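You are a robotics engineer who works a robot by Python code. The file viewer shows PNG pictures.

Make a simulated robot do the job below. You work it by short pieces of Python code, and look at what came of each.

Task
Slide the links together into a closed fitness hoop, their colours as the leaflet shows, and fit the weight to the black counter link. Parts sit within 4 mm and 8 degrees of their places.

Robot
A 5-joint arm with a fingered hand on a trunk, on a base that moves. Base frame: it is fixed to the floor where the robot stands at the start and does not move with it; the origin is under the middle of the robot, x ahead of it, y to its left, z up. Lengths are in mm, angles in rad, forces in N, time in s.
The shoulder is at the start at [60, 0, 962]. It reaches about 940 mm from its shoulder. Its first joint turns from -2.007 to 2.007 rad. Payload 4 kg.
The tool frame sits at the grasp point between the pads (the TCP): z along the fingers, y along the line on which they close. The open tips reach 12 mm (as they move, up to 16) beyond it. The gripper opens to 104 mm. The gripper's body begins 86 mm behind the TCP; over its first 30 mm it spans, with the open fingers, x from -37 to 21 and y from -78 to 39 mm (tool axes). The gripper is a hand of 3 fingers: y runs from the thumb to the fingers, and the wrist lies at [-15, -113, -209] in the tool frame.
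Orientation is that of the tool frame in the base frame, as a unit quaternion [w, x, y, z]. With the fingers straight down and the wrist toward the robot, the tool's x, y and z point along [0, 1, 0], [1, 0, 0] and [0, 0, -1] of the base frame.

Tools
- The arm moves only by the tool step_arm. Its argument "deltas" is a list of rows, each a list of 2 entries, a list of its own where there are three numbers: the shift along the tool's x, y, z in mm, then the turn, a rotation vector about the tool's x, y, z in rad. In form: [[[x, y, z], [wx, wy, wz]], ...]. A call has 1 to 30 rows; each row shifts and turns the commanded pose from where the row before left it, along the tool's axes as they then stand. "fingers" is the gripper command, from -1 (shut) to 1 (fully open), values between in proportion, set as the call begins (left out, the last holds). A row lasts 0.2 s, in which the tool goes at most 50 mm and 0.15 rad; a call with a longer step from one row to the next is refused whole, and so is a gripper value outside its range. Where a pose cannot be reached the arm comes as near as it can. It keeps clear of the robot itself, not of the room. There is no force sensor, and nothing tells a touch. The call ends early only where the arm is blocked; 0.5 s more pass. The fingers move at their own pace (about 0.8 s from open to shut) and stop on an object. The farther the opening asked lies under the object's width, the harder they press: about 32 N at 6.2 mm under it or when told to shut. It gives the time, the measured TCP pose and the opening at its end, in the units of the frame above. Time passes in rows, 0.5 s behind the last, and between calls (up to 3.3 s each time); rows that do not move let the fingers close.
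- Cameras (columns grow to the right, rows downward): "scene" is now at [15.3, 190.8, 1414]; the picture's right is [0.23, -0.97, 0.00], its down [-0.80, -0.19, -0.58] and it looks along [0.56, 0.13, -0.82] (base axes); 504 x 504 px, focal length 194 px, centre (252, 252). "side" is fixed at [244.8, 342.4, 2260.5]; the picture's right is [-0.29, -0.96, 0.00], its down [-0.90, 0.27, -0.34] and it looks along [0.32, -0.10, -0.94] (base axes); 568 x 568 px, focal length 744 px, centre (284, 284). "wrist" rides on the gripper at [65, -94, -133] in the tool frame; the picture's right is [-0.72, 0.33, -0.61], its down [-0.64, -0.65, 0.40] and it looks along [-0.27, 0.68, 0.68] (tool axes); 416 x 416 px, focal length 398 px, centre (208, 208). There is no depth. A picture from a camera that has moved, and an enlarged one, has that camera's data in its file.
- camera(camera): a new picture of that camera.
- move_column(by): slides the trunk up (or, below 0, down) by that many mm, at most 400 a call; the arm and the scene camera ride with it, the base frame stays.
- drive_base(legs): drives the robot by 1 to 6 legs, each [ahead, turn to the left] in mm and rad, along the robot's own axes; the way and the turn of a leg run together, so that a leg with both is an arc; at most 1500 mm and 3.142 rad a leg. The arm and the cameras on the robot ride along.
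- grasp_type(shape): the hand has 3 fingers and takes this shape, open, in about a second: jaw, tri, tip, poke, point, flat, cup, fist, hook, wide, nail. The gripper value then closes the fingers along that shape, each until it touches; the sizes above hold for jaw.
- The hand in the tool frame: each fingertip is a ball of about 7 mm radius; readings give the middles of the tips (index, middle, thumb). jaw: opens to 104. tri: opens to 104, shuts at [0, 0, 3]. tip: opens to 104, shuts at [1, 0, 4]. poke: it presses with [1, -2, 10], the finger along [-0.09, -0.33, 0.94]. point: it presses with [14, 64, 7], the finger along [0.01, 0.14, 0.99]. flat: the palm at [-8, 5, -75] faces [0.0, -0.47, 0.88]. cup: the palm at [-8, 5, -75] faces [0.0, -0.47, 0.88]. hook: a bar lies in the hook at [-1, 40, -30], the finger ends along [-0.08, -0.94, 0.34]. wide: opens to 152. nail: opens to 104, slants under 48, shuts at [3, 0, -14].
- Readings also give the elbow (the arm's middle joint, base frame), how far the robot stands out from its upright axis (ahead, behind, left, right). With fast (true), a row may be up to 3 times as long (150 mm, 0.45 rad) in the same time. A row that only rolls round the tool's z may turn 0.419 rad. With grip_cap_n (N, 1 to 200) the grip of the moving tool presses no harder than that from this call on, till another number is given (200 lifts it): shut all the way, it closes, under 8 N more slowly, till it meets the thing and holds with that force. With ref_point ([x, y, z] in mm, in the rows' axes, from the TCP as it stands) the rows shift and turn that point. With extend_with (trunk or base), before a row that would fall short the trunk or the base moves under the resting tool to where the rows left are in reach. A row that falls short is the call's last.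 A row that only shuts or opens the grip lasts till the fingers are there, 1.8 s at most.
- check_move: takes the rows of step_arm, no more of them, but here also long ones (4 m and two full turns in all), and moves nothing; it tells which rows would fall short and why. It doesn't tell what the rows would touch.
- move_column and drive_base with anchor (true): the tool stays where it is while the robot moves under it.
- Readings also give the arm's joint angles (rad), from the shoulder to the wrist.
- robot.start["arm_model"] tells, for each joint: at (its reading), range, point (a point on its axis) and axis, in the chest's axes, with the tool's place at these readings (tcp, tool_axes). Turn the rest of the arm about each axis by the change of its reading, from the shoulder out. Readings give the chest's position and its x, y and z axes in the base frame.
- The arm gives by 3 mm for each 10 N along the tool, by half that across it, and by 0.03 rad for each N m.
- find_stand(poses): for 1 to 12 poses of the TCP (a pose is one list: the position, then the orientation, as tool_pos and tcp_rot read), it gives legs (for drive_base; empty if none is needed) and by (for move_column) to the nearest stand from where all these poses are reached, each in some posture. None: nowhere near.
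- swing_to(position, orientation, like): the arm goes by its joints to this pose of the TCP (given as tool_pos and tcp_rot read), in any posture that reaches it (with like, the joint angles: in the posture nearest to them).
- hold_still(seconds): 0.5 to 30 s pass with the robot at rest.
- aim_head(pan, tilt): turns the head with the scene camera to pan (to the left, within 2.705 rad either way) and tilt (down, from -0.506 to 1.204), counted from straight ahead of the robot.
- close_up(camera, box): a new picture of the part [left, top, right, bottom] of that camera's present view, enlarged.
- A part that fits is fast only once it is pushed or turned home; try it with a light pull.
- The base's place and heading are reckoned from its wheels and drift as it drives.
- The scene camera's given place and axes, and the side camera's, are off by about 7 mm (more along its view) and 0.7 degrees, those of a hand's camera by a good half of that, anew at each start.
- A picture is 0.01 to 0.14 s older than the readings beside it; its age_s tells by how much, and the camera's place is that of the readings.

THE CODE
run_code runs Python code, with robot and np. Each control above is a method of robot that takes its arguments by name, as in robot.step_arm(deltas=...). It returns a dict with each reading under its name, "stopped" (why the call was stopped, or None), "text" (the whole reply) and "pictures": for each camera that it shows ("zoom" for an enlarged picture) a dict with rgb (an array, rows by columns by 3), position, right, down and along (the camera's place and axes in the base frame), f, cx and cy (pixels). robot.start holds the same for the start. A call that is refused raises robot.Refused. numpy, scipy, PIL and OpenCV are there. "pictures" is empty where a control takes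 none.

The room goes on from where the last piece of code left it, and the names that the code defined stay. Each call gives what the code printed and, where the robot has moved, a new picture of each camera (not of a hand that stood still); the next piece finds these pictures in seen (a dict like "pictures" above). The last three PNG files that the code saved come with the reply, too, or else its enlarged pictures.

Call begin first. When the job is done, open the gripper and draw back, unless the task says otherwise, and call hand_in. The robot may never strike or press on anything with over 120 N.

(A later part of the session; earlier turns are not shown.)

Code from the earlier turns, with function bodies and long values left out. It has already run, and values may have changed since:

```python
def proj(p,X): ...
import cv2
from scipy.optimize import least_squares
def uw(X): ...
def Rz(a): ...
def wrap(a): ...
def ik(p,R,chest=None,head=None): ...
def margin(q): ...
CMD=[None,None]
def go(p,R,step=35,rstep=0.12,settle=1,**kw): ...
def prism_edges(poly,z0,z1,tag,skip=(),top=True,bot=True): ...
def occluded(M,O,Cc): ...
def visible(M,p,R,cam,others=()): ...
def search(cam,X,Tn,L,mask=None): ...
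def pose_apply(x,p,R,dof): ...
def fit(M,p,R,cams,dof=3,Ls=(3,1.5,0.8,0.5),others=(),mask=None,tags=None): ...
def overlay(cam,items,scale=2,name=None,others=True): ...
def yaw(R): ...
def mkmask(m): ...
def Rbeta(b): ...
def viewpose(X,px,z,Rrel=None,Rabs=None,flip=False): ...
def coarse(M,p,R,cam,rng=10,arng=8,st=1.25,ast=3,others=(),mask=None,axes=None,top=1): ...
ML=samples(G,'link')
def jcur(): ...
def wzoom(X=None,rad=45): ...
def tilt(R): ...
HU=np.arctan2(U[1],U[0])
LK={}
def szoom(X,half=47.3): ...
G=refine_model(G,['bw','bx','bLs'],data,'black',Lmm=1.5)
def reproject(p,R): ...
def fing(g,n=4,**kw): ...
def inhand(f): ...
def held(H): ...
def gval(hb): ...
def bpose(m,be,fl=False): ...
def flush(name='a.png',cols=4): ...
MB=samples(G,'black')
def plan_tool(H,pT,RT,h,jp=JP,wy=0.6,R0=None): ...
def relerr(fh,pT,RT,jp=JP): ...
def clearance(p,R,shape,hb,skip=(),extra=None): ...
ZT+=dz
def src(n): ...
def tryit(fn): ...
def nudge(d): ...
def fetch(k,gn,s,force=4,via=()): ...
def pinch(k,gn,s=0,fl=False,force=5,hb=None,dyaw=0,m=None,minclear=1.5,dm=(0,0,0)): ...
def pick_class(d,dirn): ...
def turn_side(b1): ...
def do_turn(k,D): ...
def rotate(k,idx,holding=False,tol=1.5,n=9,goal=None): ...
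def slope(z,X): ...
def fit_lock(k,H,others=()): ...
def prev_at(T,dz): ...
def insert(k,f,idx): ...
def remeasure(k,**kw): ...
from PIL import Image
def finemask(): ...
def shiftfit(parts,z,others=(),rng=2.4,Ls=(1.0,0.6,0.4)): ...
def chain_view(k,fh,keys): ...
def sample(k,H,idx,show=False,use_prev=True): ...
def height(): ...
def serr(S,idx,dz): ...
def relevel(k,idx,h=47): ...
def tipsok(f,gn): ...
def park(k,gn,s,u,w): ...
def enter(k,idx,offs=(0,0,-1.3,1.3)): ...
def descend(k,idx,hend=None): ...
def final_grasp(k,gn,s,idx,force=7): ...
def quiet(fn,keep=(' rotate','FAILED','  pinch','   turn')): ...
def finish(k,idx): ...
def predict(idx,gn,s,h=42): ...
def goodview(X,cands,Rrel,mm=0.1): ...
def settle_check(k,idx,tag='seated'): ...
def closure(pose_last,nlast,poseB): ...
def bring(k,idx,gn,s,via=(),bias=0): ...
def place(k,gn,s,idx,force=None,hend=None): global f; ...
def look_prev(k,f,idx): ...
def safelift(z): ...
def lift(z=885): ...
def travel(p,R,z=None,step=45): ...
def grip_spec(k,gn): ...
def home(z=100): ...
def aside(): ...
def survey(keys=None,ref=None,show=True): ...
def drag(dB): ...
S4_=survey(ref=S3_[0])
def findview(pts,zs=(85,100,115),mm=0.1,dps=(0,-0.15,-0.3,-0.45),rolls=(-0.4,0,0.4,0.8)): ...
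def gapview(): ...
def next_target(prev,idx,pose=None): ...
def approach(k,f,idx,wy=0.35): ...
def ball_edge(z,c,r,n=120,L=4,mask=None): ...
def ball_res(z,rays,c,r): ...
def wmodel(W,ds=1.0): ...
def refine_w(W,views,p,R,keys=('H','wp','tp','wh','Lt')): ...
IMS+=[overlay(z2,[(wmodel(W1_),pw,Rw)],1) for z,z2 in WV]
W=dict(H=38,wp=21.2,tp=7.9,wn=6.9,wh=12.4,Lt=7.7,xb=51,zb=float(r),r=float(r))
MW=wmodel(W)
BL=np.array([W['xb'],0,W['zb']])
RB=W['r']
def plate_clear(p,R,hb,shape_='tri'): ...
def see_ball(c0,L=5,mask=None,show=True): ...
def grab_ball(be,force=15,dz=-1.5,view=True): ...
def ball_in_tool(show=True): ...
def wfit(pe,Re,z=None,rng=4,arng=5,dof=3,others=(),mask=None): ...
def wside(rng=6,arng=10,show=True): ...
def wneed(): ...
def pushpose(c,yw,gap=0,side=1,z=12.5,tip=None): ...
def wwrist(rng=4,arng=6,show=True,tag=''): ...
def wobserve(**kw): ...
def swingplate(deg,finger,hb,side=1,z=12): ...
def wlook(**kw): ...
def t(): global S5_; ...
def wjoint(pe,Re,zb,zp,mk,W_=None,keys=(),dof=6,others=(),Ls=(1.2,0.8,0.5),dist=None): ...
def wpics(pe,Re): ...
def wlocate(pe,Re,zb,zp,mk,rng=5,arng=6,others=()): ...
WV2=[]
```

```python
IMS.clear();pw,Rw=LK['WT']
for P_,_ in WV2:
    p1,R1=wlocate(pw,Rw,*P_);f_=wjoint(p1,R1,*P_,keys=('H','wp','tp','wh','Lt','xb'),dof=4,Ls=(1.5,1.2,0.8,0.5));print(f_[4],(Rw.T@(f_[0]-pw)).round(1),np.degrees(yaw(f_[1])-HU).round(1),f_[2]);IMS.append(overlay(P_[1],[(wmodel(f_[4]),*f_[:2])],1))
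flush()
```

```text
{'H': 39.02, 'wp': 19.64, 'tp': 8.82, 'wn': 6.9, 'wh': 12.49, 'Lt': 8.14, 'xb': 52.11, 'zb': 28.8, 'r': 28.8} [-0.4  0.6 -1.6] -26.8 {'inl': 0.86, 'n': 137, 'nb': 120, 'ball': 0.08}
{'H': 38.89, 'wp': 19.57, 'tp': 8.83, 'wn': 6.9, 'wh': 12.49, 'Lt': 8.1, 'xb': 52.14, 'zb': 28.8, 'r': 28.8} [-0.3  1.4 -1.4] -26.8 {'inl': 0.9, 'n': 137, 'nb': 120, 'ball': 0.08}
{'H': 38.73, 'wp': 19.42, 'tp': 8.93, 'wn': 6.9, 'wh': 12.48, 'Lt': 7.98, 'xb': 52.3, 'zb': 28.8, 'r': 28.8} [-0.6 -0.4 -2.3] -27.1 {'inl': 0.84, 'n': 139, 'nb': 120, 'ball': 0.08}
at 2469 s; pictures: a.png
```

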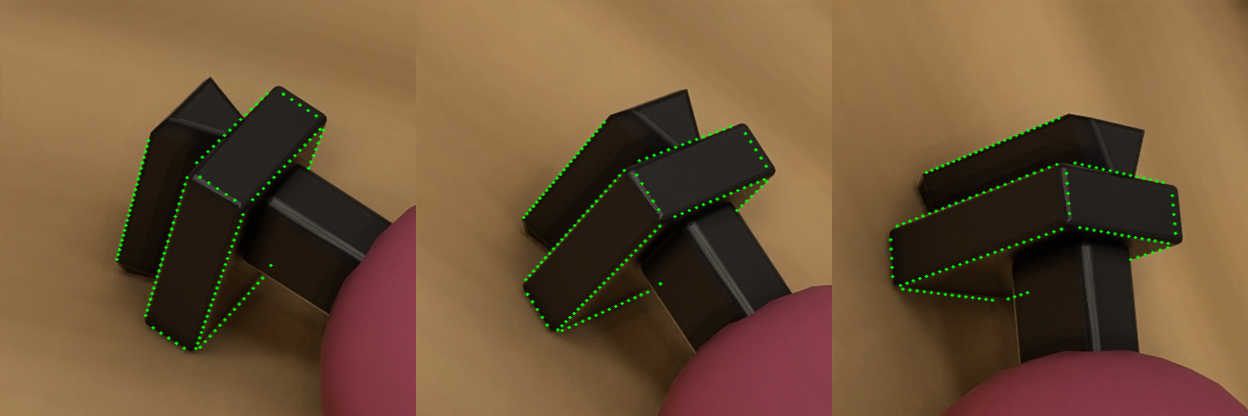

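```python
def wmodel(W,ds=1.0):
    h=W['H'];E=[];pl=np.array([[0,-W['wp']/2],[W['tp'],-W['wp']/2],[W['tp'],W['wp']/2],[0,W['wp']/2]]);E+=prism_edges(pl,0,h,'b')
    wn,wh,Lt=W['wn'],W['wh'],W['Lt'];tl=np.array([[0,wn/2],[-Lt,wh/2],[-Lt,-wh/2],[0,-wn/2]]);cz=W.get('cz',3);E+=prism_edges(tl,cz,h-cz,'t',skip=(3,),top=True,bot=False)
    st=np.array([[W['tp'],-4.5],[W['xb']-20,-4.5],[W['xb']-20,4.5],[W['tp'],4.5]]);PR=[(pl*[1,0.97],0.3,h-0.3),(tl*[0.97,0.95],cz,h-cz),(st,17,34)];EL=[(np.array([W['xb'],0,W['zb']]),np.ones(3)*(W['r']+0.7))]
    P=[];Tn=[];N1=[];N2=[];tg=[]
    for j,e in enumerate(E):
        L=np.linalg.norm(e[1]-e[0]);n=20 if e[4][1]=='v' else 14 if abs(e[1][1]-e[0][1])>5 else 8;s=(np.arange(n)+0.5)/n;m=min(0.25,1.0/L);s=m+(1-2*m)*s
        P.append(e[0]+s[:,None]*(e[1]-e[0])-(W.get('ins',0.25) if e[4][0]=='b' else 0)*(e[2]+e[3]));Tn.append(np.tile((e[1]-e[0])/L,(n,1)));N1.append(np.tile(e[2],(n,1)));N2.append(np.tile(e[3],(n,1)));tg+=[e[4]]*n
    return dict(P=np.vstack(P),T=np.vstack(Tn),N1=np.vstack(N1),N2=np.vstack(N2),tag=np.array(tg),PR=PR,EL=EL,kind='weight')
_visible=visible
def visible(M,p,R,cam,others=()):
    if M['kind']!='weight': return _visible(M,p,R,cam,others)
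    Cc=R.T@(np.array(cam['position'])-p);D=Cc-M['P'];D/=np.linalg.norm(D,axis=1)[:,None];d1=(D*M['N1']).sum(1);d2=(D*M['N2']).sum(1)
    v=(np.maximum(d1,d2)>0.05)&(np.minimum(d1,d2)<0.0);n=np.cross(M['T'],D);n/=np.linalg.norm(n,axis=1)[:,None];n*=np.sign((n*(M['N1']+M['N2'])).sum(1))[:,None]
    O=M['P']+0.8*n;v&=~occluded(M,O-D*25,Cc)      # nothing of the weight before or behind the outline
    for M2,p2,R2 in others: v&=~occluded(M2,((O@R.T+p)-p2)@R2,R2.T@(np.array(cam['position'])-p2))
    return v
W.update(wp=21.5,tp=8.2,Lt=8.0,cz=3.0);MW=wmodel(W);IMS.clear();pw,Rw=LK['WT'];FW=[]
for P_,_ in WV2:
    p1,R1=wlocate(pw,Rw,*P_);f_=wjoint(p1,R1,*P_,dof=4,Ls=(1.5,1.2,0.8));FW.append(f_);print((Rw.T@(f_[0]-pw)).round(1),np.degrees(yaw(f_[1])-HU).round(1),f_[2]);IMS.append(overlay(P_[1],[(MW,*f_[:2])],1))
def refine_multi(W,FW,PS,keys):
    poses=[f_[:2] for f_ in FW]
    for L in (1.2,0.8,0.6,0.5):
        M=wmodel(W);obs=[]
        for (p,R),(zb,zp,mk) in zip(poses,PS):
            v=visible(M,p,R,zp);sc=zp['f']/((p-zp['position'])@zp['along']);q,n,w,ok,ins=search(zp,M['P'][v]@R.T+p,M['T'][v]@R.T,max(2,L*sc),mk);obs.append((np.where(v)[0][ok],q[ok],n[ok],w[ok],sc,ball_edge(zb,p+R@[W['xb'],0,W['zb']],W['r'],L=1.5,mask=mk)[0]))
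        def res(x):
            W2=dict(W,**{k_:W[k_]+d for k_,d in zip(keys,x[4*len(PS):])});P=wmodel(W2)['P'];out=[0.1*x[4*len(PS):]]
            for j,((p,R),(zb,zp,mk),(i,q,n,w,sc,rays)) in enumerate(zip(poses,PS,obs)):
                p2,R2=pose_apply(x[4*j:4*j+4],p,R,4);out+=[((proj(zp,P[i]@R2.T+p2)-q)*n).sum(1)/sc*np.sqrt(w),ball_res(zb,rays,p2+R2@[W2['xb'],0,W2['zb']],W2['r'])]
            return np.concatenate(out)
        s=least_squares(res,np.zeros(4*len(PS)+len(keys)),loss='cauchy',f_scale=max(0.15,L/4));W=dict(W,**{k_:round(float(W[k_]+d),2) for k_,d in zip(keys,s.x[4*len(PS):])});poses=[pose_apply(s.x[4*j:4*j+4],*poses[j],4) for j in range(len(PS))]
    return W,poses,np.median(abs(s.fun))
W2_,poses,md=refine_multi(W,FW,[P_ for P_,_ in WV2],('wp','tp','wh','Lt','xb','r','zb','cz'));print(W2_,md,[((Rw.T@(p-pw)).round(1),np.degrees(yaw(R)-HU).round(1)) for p,R in poses])
IMS.append(IMS[-1]*0);IMS+=[overlay(P_[1],[(wmodel(W2_),*po)],1) for (P_,_),po in zip(WV2,poses)];flush()
```

```text
[-0.4  0.6 -0.7] -27.5 {'inl': 0.58, 'n': 89, 'nb': 120, 'ball': 0.13}
[-0.3  1.5 -0.6] -27.5 {'inl': 0.52, 'n': 89, 'nb': 120, 'ball': 0.14}
[-0.3 -0.1 -1.8] -27.9 {'inl': 0.31, 'n': 89, 'nb': 120, 'ball': 0.11}
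{'H': 38, 'wp': 20.99, 'tp': 8.64, 'wn': 6.9, 'wh': 13.49, 'Lt': 7.75, 'xb': 50.88, 'zb': 26.68, 'r': 28.29, 'cz': 2.26} 0.039128880051791604 [(array([ 0.9, -2.5,  4.1]), np.float64(-26.1)), (array([ 0.9, -1.7,  4.1]), np.float64(-26.1)), (array([ 1.1, -3.7,  2.7]), np.float64(-26.3))]
at 2469 s; pictures: a.png
```

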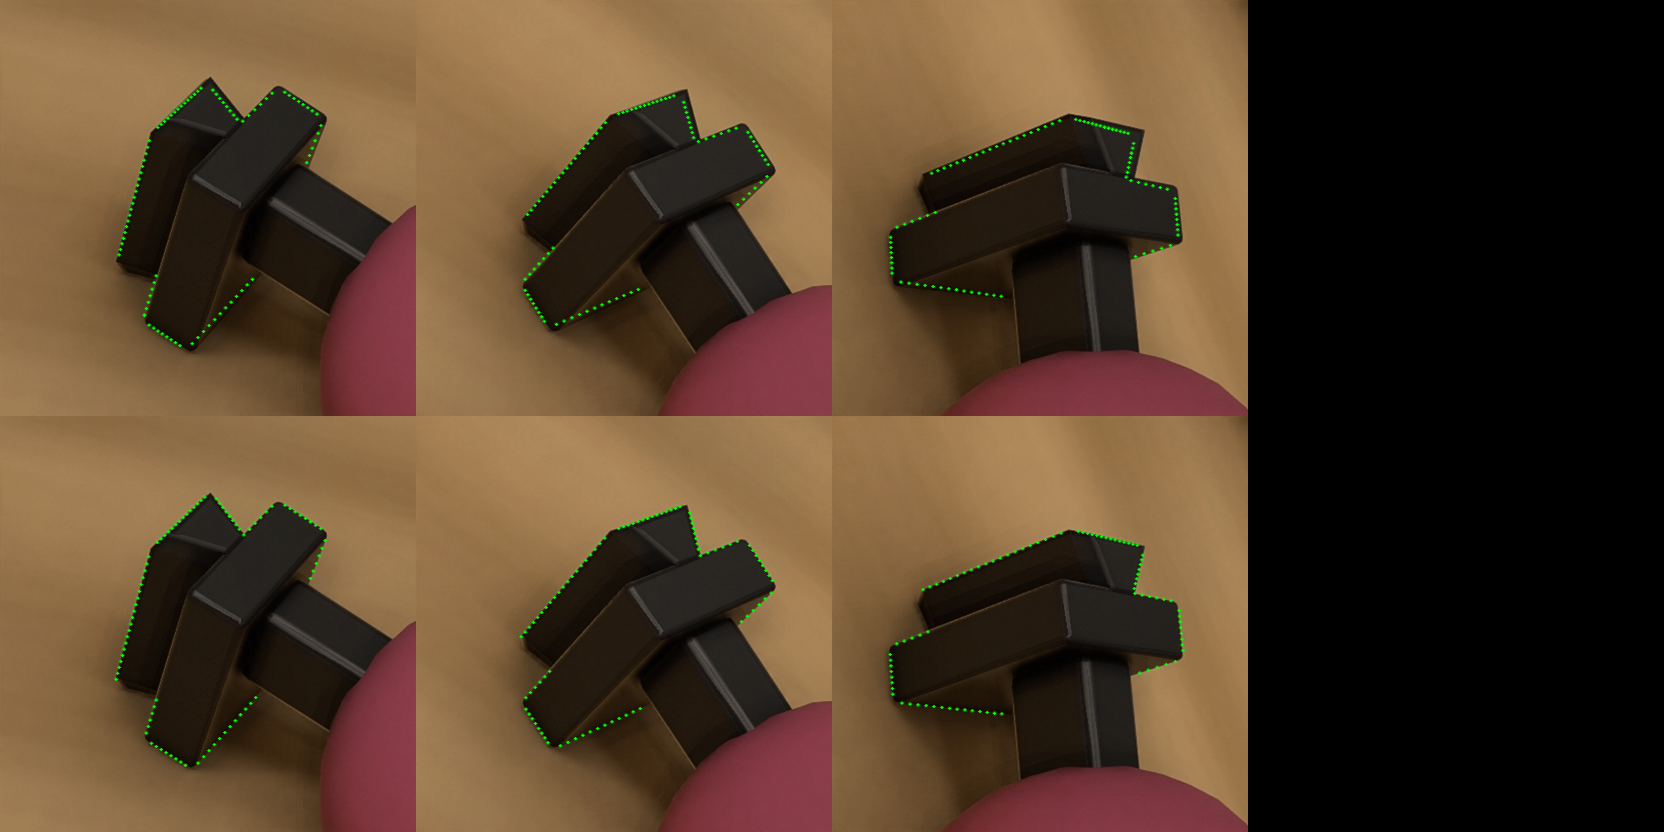

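```python
def wmodel(W,ds=1.0):
    h=W['H'];E=[];pl=np.array([[0,-W['wp']/2],[W['tp'],-W['wp']/2],[W['tp'],W['wp']/2],[0,W['wp']/2]]);E+=prism_edges(pl,0,h,'b')
    wn,wh,Lt,ch,cz=W['wn'],W['wh'],W['Lt'],W['ch'],3.0;kk=(wh-wn)/2/Lt;i2=ch*np.hypot(1,kk);up=np.array([0,0,1.])
    tl=np.array([[0,wn/2],[-Lt,wh/2],[-Lt,-wh/2],[0,-wn/2]]);ti=np.array([[0,wn/2-i2],[-Lt+ch,wh/2-i2-kk*ch],[-Lt+ch,-wh/2+i2+kk*ch],[0,-wn/2+i2]]);E+=prism_edges(tl,cz,h-cz,'t',skip=(3,),top=False,bot=False)
    for i in range(3):
        d=tl[i+1]-tl[i];d/=np.linalg.norm(d);n=np.array([d[1],-d[0],0])
        for sg,z0,z1 in ((1,h-cz,h),(-1,cz,0)):
            nc=n*cz+sg*up*ch;nc/=np.linalg.norm(nc);E+=[(np.r_[ti[i],z1],np.r_[ti[i+1],z1],nc,sg*up,'ttop'),(np.r_[tl[i],z0],np.r_[tl[i+1],z0],nc,n,'tmid')]
    st=np.array([[W['tp'],-4.5],[W['xb']-20,-4.5],[W['xb']-20,4.5],[W['tp'],4.5]]);PR=[(pl*[1,0.97],0.3,h-0.3),(tl*[0.97,0.95],cz,h-cz),(st,17,34)];EL=[(np.array([W['xb'],0,W['zb']]),np.ones(3)*(W['r']+0.7))]
    P=[];Tn=[];N1=[];N2=[];tg=[]
    for j,e in enumerate(E):
        L=np.linalg.norm(e[1]-e[0]);n=20 if e[4][1]=='v' else 14 if e[4][0]=='b' and abs(e[1][1]-e[0][1])>5 else 8;s=(np.arange(n)+0.5)/n;m=min(0.25,1.0/L);s=m+(1-2*m)*s
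        P.append(e[0]+s[:,None]*(e[1]-e[0])-(W.get('ins',0.25) if e[4][0]=='b' else 0)*(e[2]+e[3]));Tn.append(np.tile((e[1]-e[0])/L,(n,1)));N1.append(np.tile(e[2],(n,1)));N2.append(np.tile(e[3],(n,1)));tg+=[e[4]]*n
    return dict(P=np.vstack(P),T=np.vstack(Tn),N1=np.vstack(N1),N2=np.vstack(N2),tag=np.array(tg),PR=PR,EL=EL,kind='weight')
def refine_multi(W,poses,PS,keys,zt,wz=3):
    poses=list(poses);N=len(PS)
    for L in (1.2,0.8,0.6,0.5):
        M=wmodel(W);obs=[]
        for (p,R),(zb,zp,mk) in zip(poses,PS):
            v=visible(M,p,R,zp);sc=zp['f']/((p-zp['position'])@zp['along']);q,n,w,ok,ins=search(zp,M['P'][v]@R.T+p,M['T'][v]@R.T,max(2,L*sc),mk);obs.append((np.where(v)[0][ok],q[ok],n[ok],w[ok],sc,ball_edge(zb,p+R@[W['xb'],0,W['zb']],W['r'],L=1.5,mask=mk)[0]))
        ap=lambda x,j:pose_apply(np.r_[x[4*j:4*j+3],x[4*N:4*N+2],x[4*j+3]],*poses[j],6)
        def res(x):
            W2=dict(W,**{k_:W[k_]+d for k_,d in zip(keys,x[4*N+2:])});P=wmodel(W2)['P'];out=[0.05*x[4*N:],[wz*(np.mean([ap(x,j)[0][2] for j in range(N)])-zt)]]
            for j,((zb,zp,mk),(i,q,n,w,sc,rays)) in enumerate(zip(PS,obs)):
                p2,R2=ap(x,j);out+=[((proj(zp,P[i]@R2.T+p2)-q)*n).sum(1)/sc*np.sqrt(w),ball_res(zb,rays,p2+R2@[W2['xb'],0,W2['zb']],W2['r'])]
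            return np.concatenate(out)
        s=least_squares(res,np.zeros(4*N+2+len(keys)),loss='soft_l1',f_scale=max(0.12,L/5));W=dict(W,**{k_:round(float(W[k_]+d),2) for k_,d in zip(keys,s.x[4*N+2:])});poses=[ap(s.x,j) for j in range(N)]
    return W,poses,np.median(abs(s.fun))
W0_=dict(W2_,wh=12.4,ch=1.3);PS=[P_ for P_,_ in WV2]
W3_,po3,md=refine_multi(W0_,poses,PS,('H','wp','tp','wh','Lt','xb','r','zb','ch'),ZT-0.6);print(W3_,md,[((Rw.T@(p-pw)).round(1),np.degrees(yaw(R)-HU).round(1),tilt(R).round(1)) for p,R in po3])
IMS.clear();IMS+=[overlay(P_[1],[(wmodel(W3_),*po)],1) for P_,po in zip(PS,po3)];flush()
```

```text
{'H': 38.6, 'wp': 21.54, 'tp': 8.81, 'wn': 6.9, 'wh': 12.72, 'Lt': 8.16, 'xb': 51.95, 'zb': 27.21, 'r': 28.86, 'cz': 2.26, 'ch': 1.2} 0.03624145816179691 [(array([-0.2,  0.4, -0.4]), np.float64(-26.3), array([ 0. , -0.1])), (array([-0.1,  1.2, -0.2]), np.float64(-26.2), array([ 0. , -0.1])), (array([-0.2, -0.7, -1.2]), np.float64(-26.3), array([ 0. , -0.1]))]
at 2469 s; pictures: a.png
```

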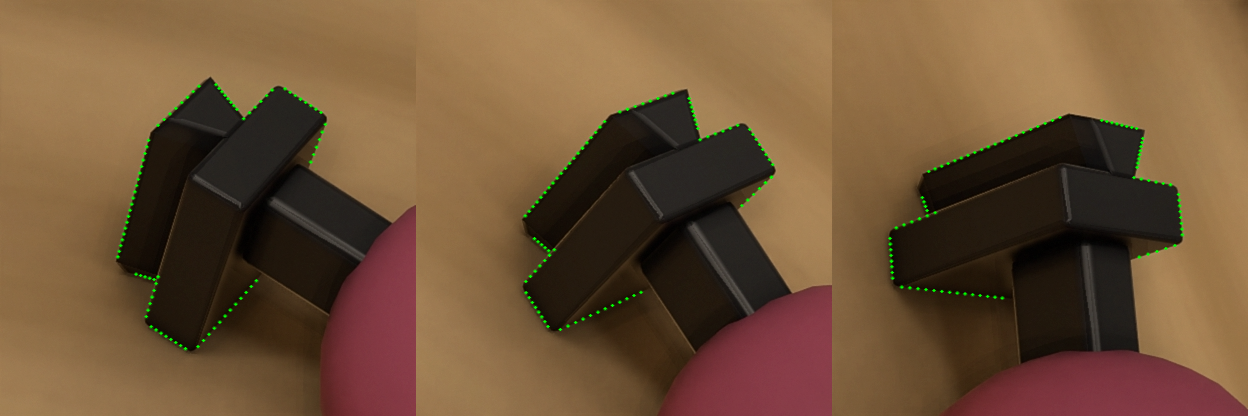

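```python
W=dict(W3_);MW=wmodel(W);BL=np.array([W['xb'],0,W['zb']]);RB=W['r'];LK['WT']=(np.r_[np.mean([p for p,R in po3],0)[:2],ZT-0.6],Rz(yaw(po3[1][1])))
d=S5_[0]['B'][0]-S4_[0]['B'][0];LK['B']=(LK['B'][0]+d,Rz(HU+np.radians(-56.3)));print('need',wneed())
JW=np.array([-4.,0,0]);XN=G['bx']+0.7
def wtarget(poseB): return poseB[0]+poseB[1]@[XN,0,0],poseB[1]
pT,RT=wtarget(LK['B']);print([round(margin(ik(*bpose(pT+RT@BL+[0,0,h],0))),2) for h in (58,44,0)],clearance(*bpose(pT+RT@BL,0),'tri',44,skip=('WT',)),uw(pT+RT@BL))
def whold(H,dist=None,others=(),show=False,locate=False):
    pe,Re=held(H);P_=wpics(pe,Re)
    if locate: pe,Re=wlocate(pe,Re,*P_,rng=4,arng=6,others=others)
    f_=wjoint(pe,Re,*P_,dof=6,dist=dist,others=others,Ls=(1.5,1.0,0.6,0.45))
    if show: IMS.append(overlay(P_[1],[(MW,*f_[:2])],1))
    return f_[:4]
def t():
    global fW,HW
    grab_ball(0.0,force=20);pj,Rj=jcur();pw,Rw=LK['WT'];HW=(Rj.T@(pw-pj),Rj.T@Rw);fW=whold(HW,show=True,locate=True);HW=inhand(fW)
    print((Rw.T@(fW[0]-pw)).round(1),'foot z',round(fW[0][2]-ZT,1),np.degrees(wrap(yaw(fW[1])-yaw(Rw))).round(1),tilt(fW[1]).round(1),fW[2],np.linalg.norm(fW[0]+fW[1]@BL-fW[3]['position']))
tryit(t)
```

```text
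need -0.8499417033282892
[np.float64(0.1), np.float64(0.13), np.float64(0.24)] (18.2, 'table') [518.982  36.922]
ball moved [0.  0.5 0.1] 120 0.08
width 47.7 tips [[8.4, 32.4, 4.1], [-9.2, 31.7, 3.8], [0.0, -32.2, 2.7]] e [0.5 0.8 0.2]
ball in tool [0.5 0.  0.5] 47 0.09 height 28.3
[-0.   1.3  0.5] foot z -0.1 -0.6 [0.1 0.1] {'inl': 1.0, 'n': 89, 'nb': 48, 'ball': 0.08} 173.73476496087818
at 2478 s; pictures: scene, wrist, side, a.png
```

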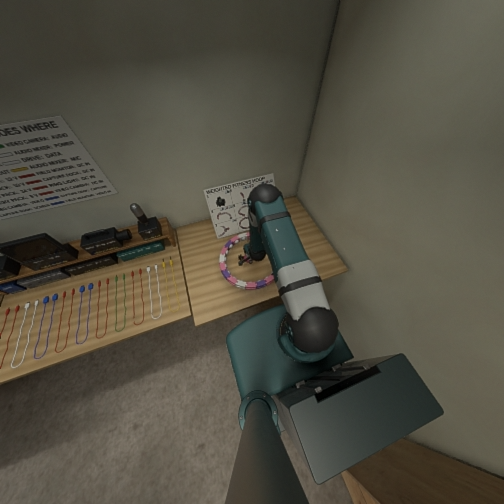

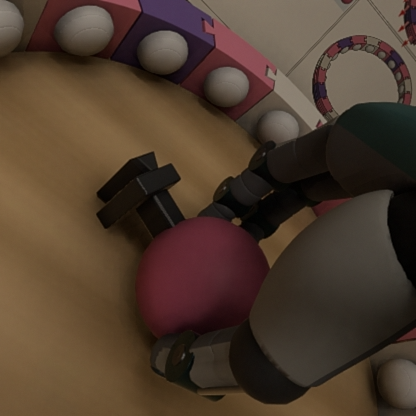

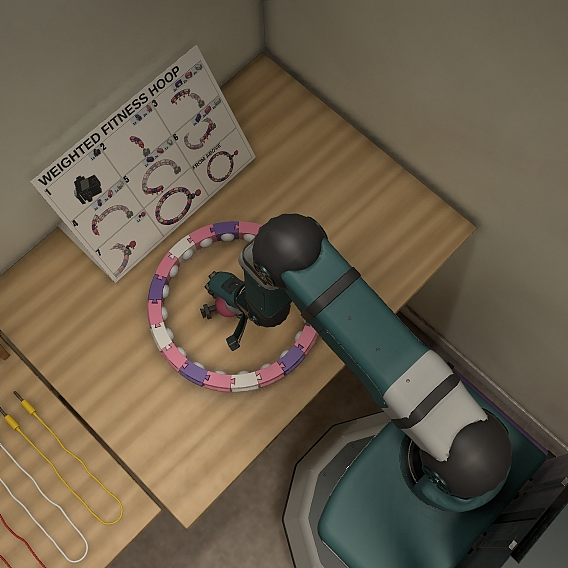

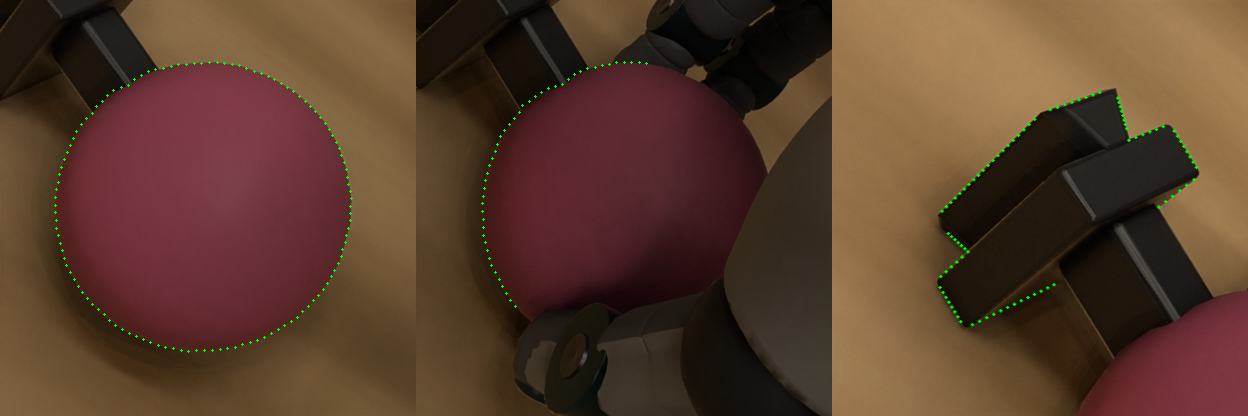

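```python
def seeB(others,zt,show=False):
    pB,RBk=LK['B'];z=wzoom(pB+RBk@[12,0,22],48);z['mask']=mkmask(finemask());oth=others+[(ML,*LK['P7']),(ML,*LK['P10'])];p0=np.r_[pB[:2],ZT+zt]
    c=coarse(MB,p0,RBk,z,rng=3.5,arng=2,st=0.7,ast=1,mask=z['mask'],others=oth);f3=fit(MB,c[1],c[2],[z],dof=3,Ls=(1.2,0.8,0.5),mask=z['mask'],others=oth);f4=fit(MB,f3[0],f3[1],[z],dof=4,Ls=(0.7,0.5),mask=z['mask'],others=oth)
    if show: IMS.append(overlay(z,[(MB,*f3[:2])]+others,1))
    return f3,f4,slope(z,f3[0]+f3[1]@[35,0,38])@RBk[:2,:2]
def wgo(H,h,off=(0,0),step=20,b=None):
    pT,RT=wtarget(LK['B']);p,R,oe=plan_tool(H,pT+RT@[off[0],off[1],0],RT,h,jp=JW,wy=0.5);b=jcur()[0]-CMD[0] if b is None else b;go(p-b,reproject(p-b,R),step=step);return oe
def t():
    global HW,DW
    go(CMD[0]+[0,0,10],CMD[1],step=4,settle=0);go(CMD[0]+[0,0,47],CMD[1],step=15);LK.pop('WT');Ds=[]
    for i in range(2):
        fW=whold(HW,show=i==1,locate=i==0);HW=inhand(fW);Ds.append(np.linalg.norm(fW[0]+fW[1]@BL-fW[3]['position']));print('lifted: foot z',round(fW[0][2]-ZT,1),tilt(fW[1]).round(1),fW[2],Ds[-1])
    DW=np.mean(Ds);assert fW[0][2]-ZT>50
    print('planned',wgo(HW,54,off=(14,0),step=25).round(1));fW=whold(HW,dist=DW,show=True);print(tilt(fW[1]).round(1),fW[2]);f3,f4,sl=seeB([(MW,*fW[:2])],-0.6,show=True)
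    print('B moved',(LK['B'][1].T@(f3[0]-LK['B'][0])).round(1),np.degrees(yaw(f3[1])-HU).round(1),f3[2],'z4',round(f4[0][2]-ZT,1),'slope',sl.round(2),'err',relerr(fW,*wtarget(f3),jp=JW));LK['B']=f3[:2]
tryit(t)
```

```text
lifted: foot z 55.9 [ 0.7 -1. ] {'inl': 1.0, 'n': 89, 'nb': 48, 'ball': 0.09} 173.49360371829738
lifted: foot z 55.9 [ 0.7 -1. ] {'inl': 1.0, 'n': 89, 'nb': 48, 'ball': 0.1} 173.52896058231318
planned [ 0.4 -1.  -3. ]
[ 0.9 -1.6] {'inl': 1.0, 'n': 89, 'nb': 49, 'ball': 0.08}
B moved [ 0.1 -1.3  0.4] -55.6 {'inl': 0.81, 'n': 342, 'mad': 0.111} z4 0.8 slope [ 0.23 -0.64] err (array([13.983,  0.836, 52.001]), array([ 0.899, -1.636, -3.572]))
at 2483 s; pictures: scene, wrist, side, a.png
```

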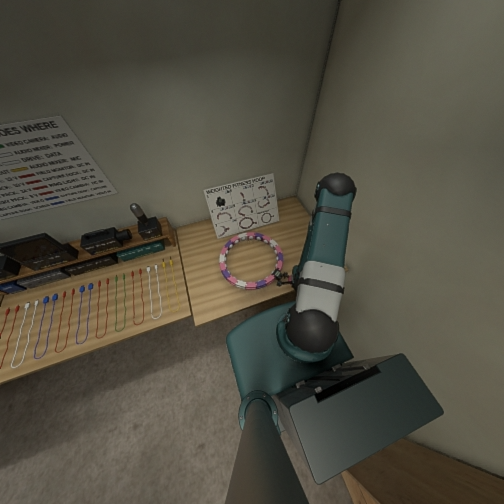

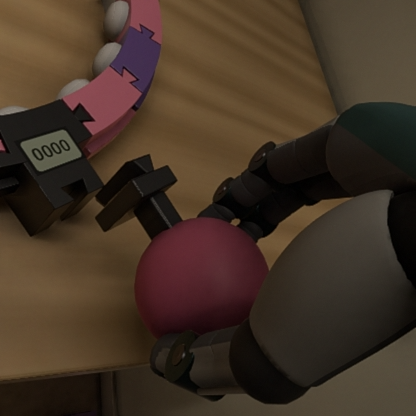

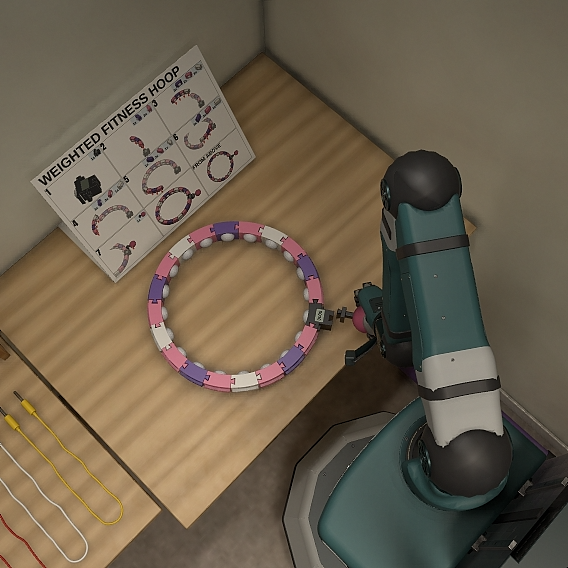

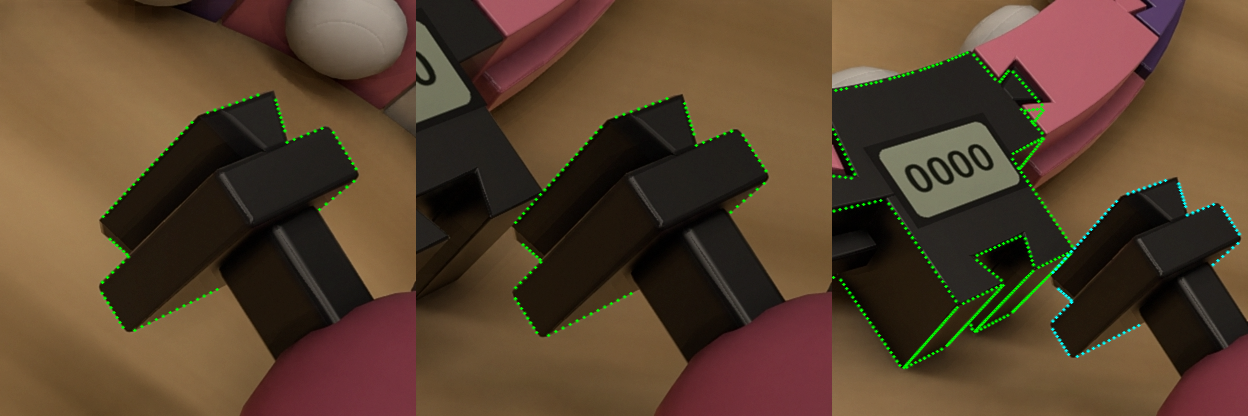

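```python
def wgo(H,h,off=(0,0),step=20,b=None,wy=0.35):
    pT,RT=wtarget(LK['B']);p,R,oe=plan_tool(H,pT+RT@[off[0],off[1],0],RT,h,jp=JW,wy=wy);b=jcur()[0]-CMD[0] if b is None else b;go(p-b,reproject(p-b,R),step=step);return oe
ZB=0.0
def wsample(show=False,side=True):
    global HW
    fW=whold(HW,dist=DW,show=show,others=[(MB,*LK['B'])]);ok=fW[2]['inl']>0.6
    if ok: HW=inhand(fW)
    else: fW=held(HW)+fW[2:]
    f3,f4,sl=seeB([(MW,*fW[:2])],ZB,show=show);e,er=relerr(fW,*wtarget(f3),jp=JW);txt=''
    if side:
        zs=szoom(f3[0]+f3[1]@[35,0,40],47.3/1.5);sh=S5_[0]['B'][0]-LK['B'][0];sh[2]=0;pB=np.r_[(f3[0]+sh)[:2],ZT];oth=[(ML,LK[j][0]+sh,LK[j][1]) for j in ('P7','P10')];pw=fW[0]+sh-[0,0,ZB]
        c=coarse(MB,pB,f3[1],zs,rng=2.5,arng=0,st=0.5,others=oth+[(MW,pw,fW[1])]);sB=fit(MB,c[1],c[2],[zs],dof=3,Ls=(1.0,0.7,0.5),others=oth+[(MW,pw,fW[1])])
        c=coarse(MW,pw,fW[1],zs,rng=3,arng=0,st=0.4);sW=fit(MW,c[1],c[2],[zs],dof=3,Ls=(0.9,0.6,0.5));es,ers=relerr(sW,*wtarget(sB),jp=JW);txt='| side %s %.1f %s %s'%(es[:2].round(1),ers[2],sW[2]['inl'],sB[2]['inl'])
        if show: IMS.append(cv2.resize(overlay(zs,[(MW,*sW[:2]),(MB,*sB[:2])],1),(416,416)))
    print('  err',e.round(1),er.round(1),fW[2]['inl'],fW[2]['n'],'B',f3[2]['inl'],'z4',round(f4[0][2]-ZT,1),txt);return e,er,f3[1]
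def t():
    global HW
    fW=whold(HW,dist=DW);HW=inhand(fW);print(wgo(HW,47,off=(0.8,0),step=6).round(1));wsample(show=True);nudge([0,0,-1]);wsample()
tryit(t)
```

```text
[ 0.2 -0.6 -3.3]
  err [ 1.4  1.5 46.3] [ 0.1 -0.6 -3.5] 1.0 81 B 0.82 z4 0.6 | side [1.4 1.3] -3.5 0.81 0.84
  err [ 0.5  1.1 46.2] [ 0.1 -0.5 -3.5] 1.0 81 B 0.77 z4 1.4 | side [-0.1  1.5] -5.6 0.77 0.82
at 2485 s; pictures: scene, wrist, side, a.png
```

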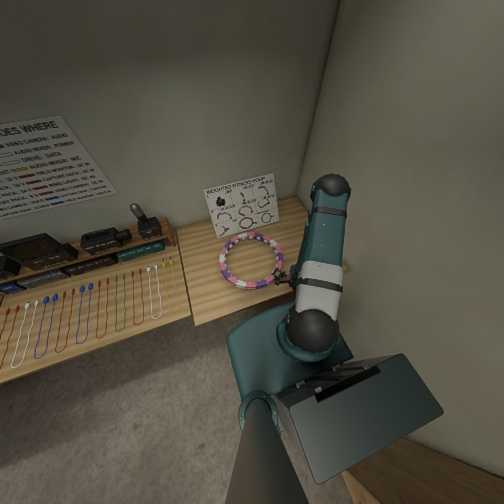

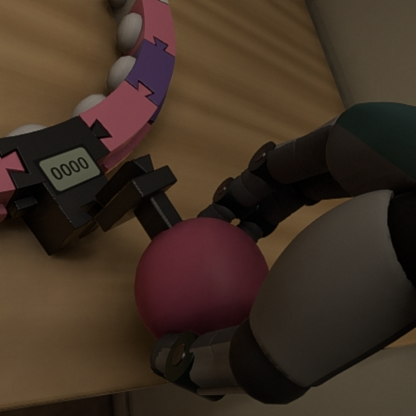

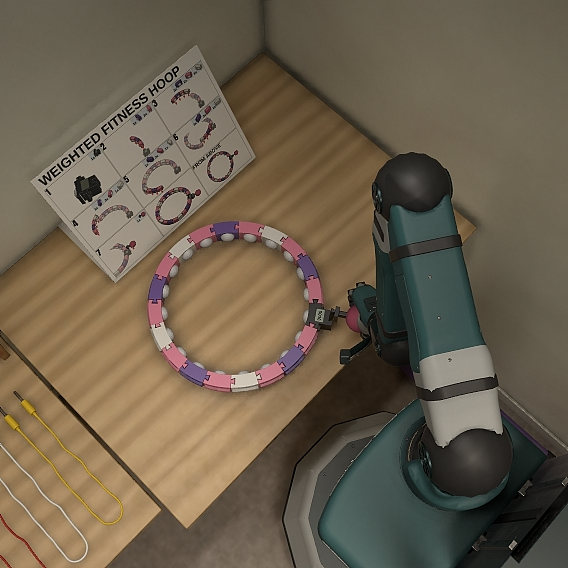

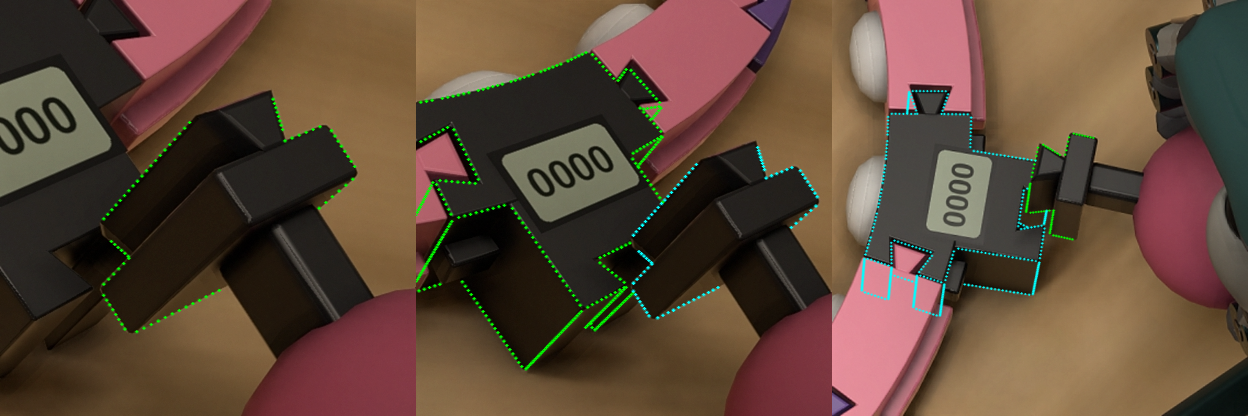

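```python
def t():
    global er0,RTw
    S=[]
    for h in (44,42.5,41.5,41):
        e,er,RTw=wsample(side=h<42);S.append(CMD[0]-RTw@e);C=np.mean(S[-3:],0);nudge(C+RTw@[0.9,-0.1,h]-CMD[0])
    e,er0,_=wsample();hc=41
    for h in (37,34.5,32):
        nudge([0,0,h-hc]);hc=h;e,er,_=wsample(show=h==32,side=False)
        if e[2]>h+2 or abs(er-er0)[:2].max()>2.5: wsample(show=True);raise RuntimeError('touch')
tryit(t)
```

```text
err [ 0.5  1.1 46.3] [ 0.2 -0.4 -3.4] 1.0 81 B 0.77 z4 1.4 
  err [ 1.1  0.6 43.8] [ 0.1 -0.5 -3.5] 0.99 81 B 0.8 z4 1.0 
  err [ 1.1 -0.5 41.8] [-0.  -0.5 -3.4] 0.99 81 B 0.79 z4 1.0 | side [ 1.1 -0.3] -2.4 0.78 0.89
  err [ 1.  -0.5 41.9] [ 0.  -0.4 -3.4] 0.99 81 B 0.83 z4 1.0 | side [ 1.  -0.3] -2.5 0.82 0.87
  err [ 1.2 -0.3 40.1] [-0.  -0.5 -3.5] 0.96 81 B 0.81 z4 0.8 | side [ 1.1 -0.2] -3.3 0.78 0.8
  err [ 0.8  0.8 38.3] [-0.8  1.4 -5.7] 0.99 81 B 0.77 z4 1.4 
  err [ 0.1  1.2 37.8] [-1.6  3.5 -5.5] 0.99 88 B 0.83 z4 0.7 
  err [ 0.1  1.2 37.8] [-1.6  3.5 -5.5] 0.99 88 B 0.84 z4 0.7 | side [-0.4  1.2] -4.4 0.81 0.84
FAILED RuntimeError('touch')
  File "code80", line 10, in tryit
    try: fn();ok=True
         ~~^^
  File "code170", line 9, in t
    if e[2]>h+2 or abs(er-er0)[:2].max()>2.5: wsample(show=True);raise RuntimeError('touch')
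                                                                 ^^^^^^^^^^^^^^^^^^^^^^^^^^^
at 2488 s; pictures: scene, wrist, side, a.png
```

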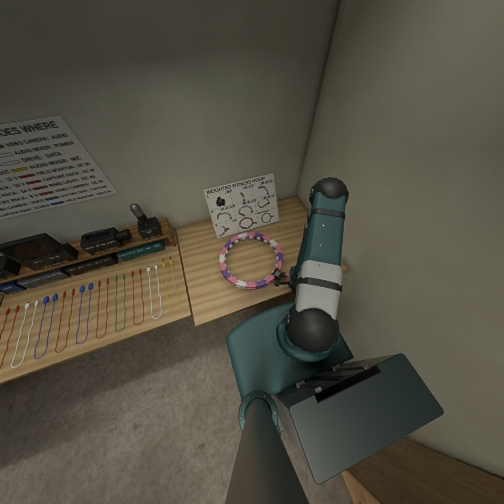

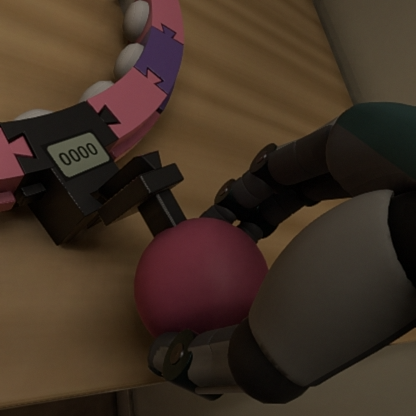

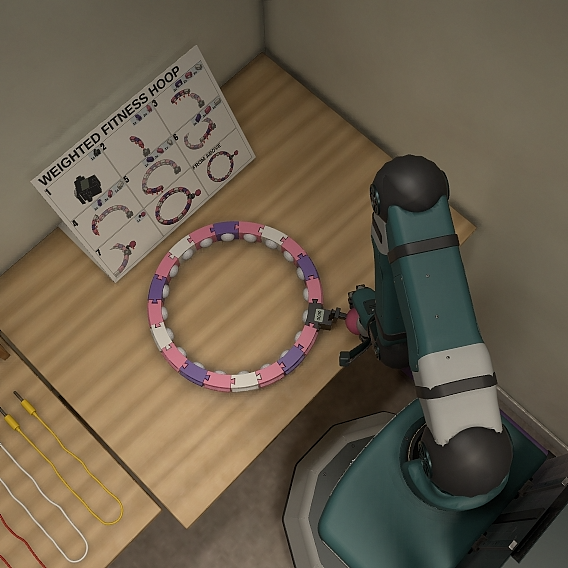

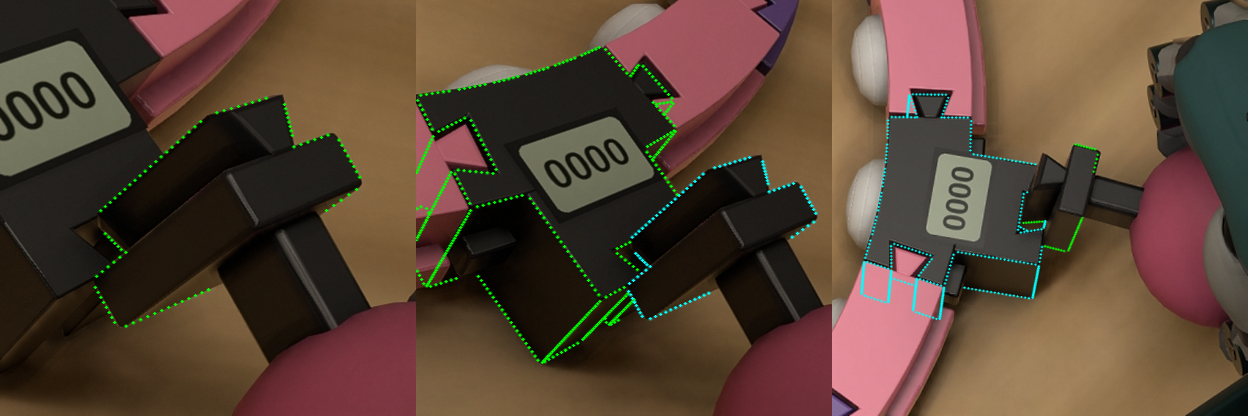

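```python
def bright(im,g=0.5,k=1.25): return np.clip(255*(im/255.)**g*k,0,255).astype(np.uint8)
def jointpics():
    pB,RBk=LK['B'];X=pB+RBk@[36,0,38];z=wzoom(X,17);sh=S5_[0]['B'][0]-LK['B'][0];zs=szoom(X+sh,14)
    return [cv2.resize(bright(z['rgb']),(700,700),interpolation=cv2.INTER_CUBIC),cv2.resize(bright(zs['rgb']),(700,700),interpolation=cv2.INTER_CUBIC)]
a=jointpics();nudge([0,0,6.5]);b=jointpics();wsample();Image.fromarray(np.vstack([np.hstack(a),np.hstack(b)])).save('b.png')
```

```text
err [ 2.8 -0.3 40.9] [-0.3  0.  -3.7] 0.97 89 B 0.85 z4 1.0 | side [2.5 0. ] -3.4 0.9 0.81
at 2489 s; pictures: scene, wrist, side, b.png
```

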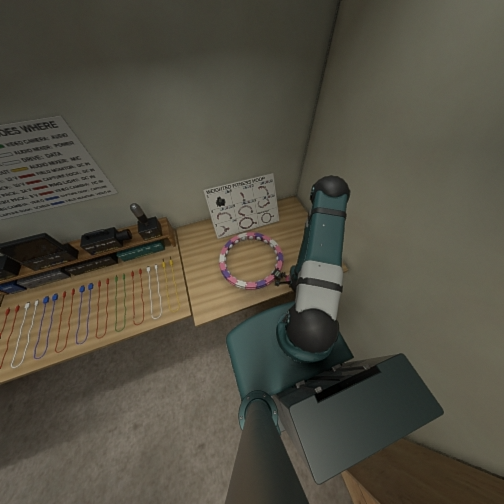

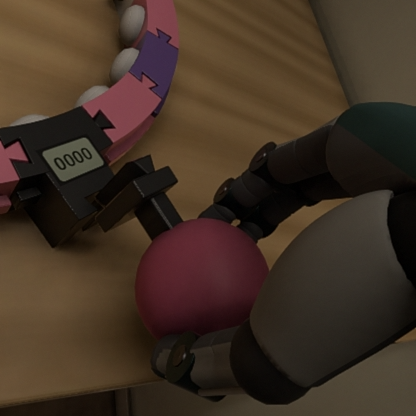

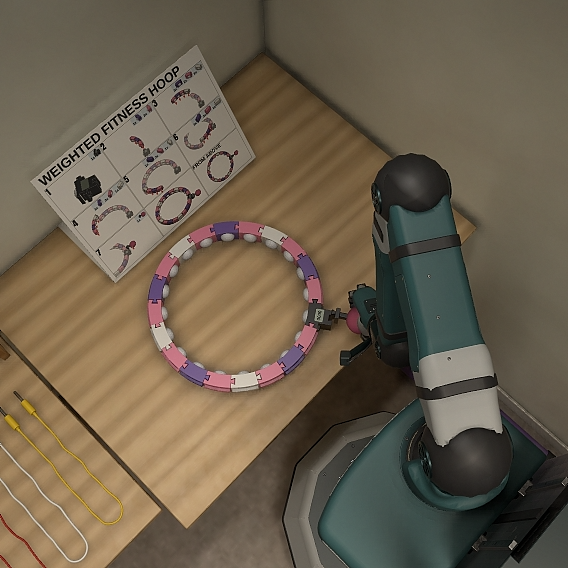

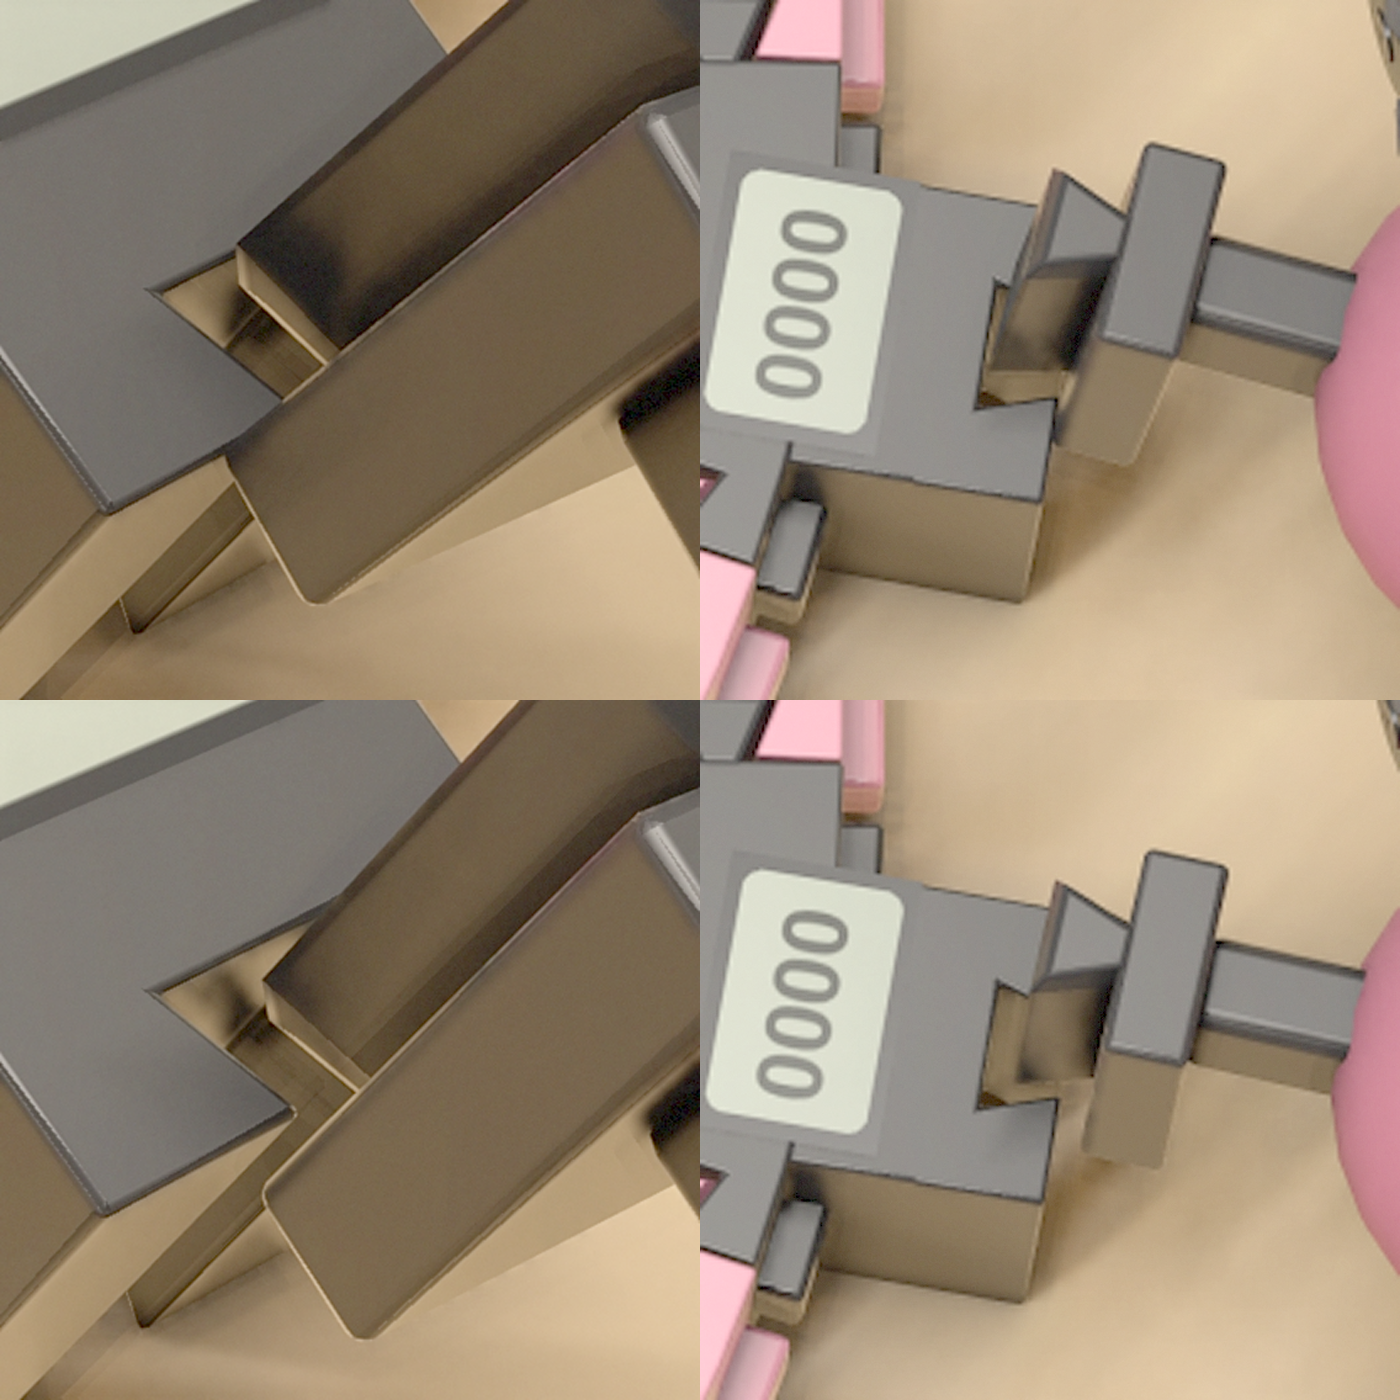

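```python
print(wsample())
jointpics()
```

```text
  err [ 2.8 -0.  40.9] [ 0.2  0.  -3.7] 0.99 89 B 0.84 z4 1.0 | side [2.5 0.2] -3.5 0.91 0.83
(array([ 2.791, -0.01 , 40.891]), array([ 0.227,  0.037, -3.691]), array([[-0.46 ,  0.888,  0.   ],
       [-0.888, -0.46 ,  0.   ],
       [ 0.   ,  0.   ,  1.   ]]))
at 2489 s; pictures: 3594_zoom.png, 3595_zoom.png, 3596_zoom.png
```

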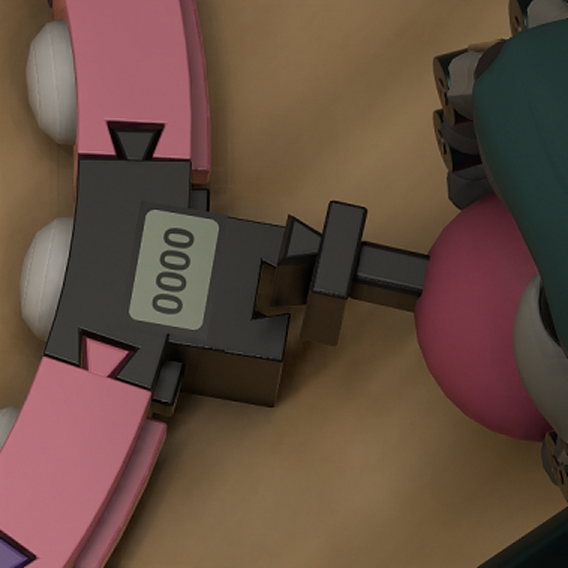

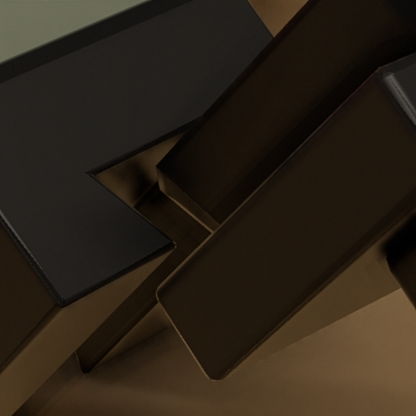

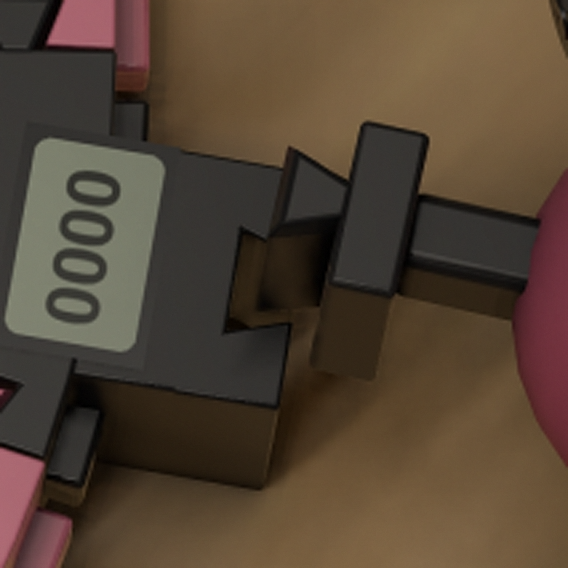

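```python
print(W)
nudge(RTw@[-1.2,-0.5,0]); robot.hold_still(seconds=0.5)
e,er,_=wsample()
ims=jointpics(); cv2.imwrite('b.png',cv2.cvtColor(np.hstack(ims),cv2.COLOR_RGB2BGR))
```

```text
{'H': 38.6, 'wp': 21.54, 'tp': 8.81, 'wn': 6.9, 'wh': 12.72, 'Lt': 8.16, 'xb': 51.95, 'zb': 27.21, 'r': 28.86, 'cz': 2.26, 'ch': 1.2}
  err [ 1.7 -0.9 41. ] [-0.2  0.2 -3.6] 0.99 89 B 0.83 z4 1.1 | side [ 1.4 -0.6] -3.4 0.93 0.76
at 2490 s; pictures: scene, wrist, side, b.png
```

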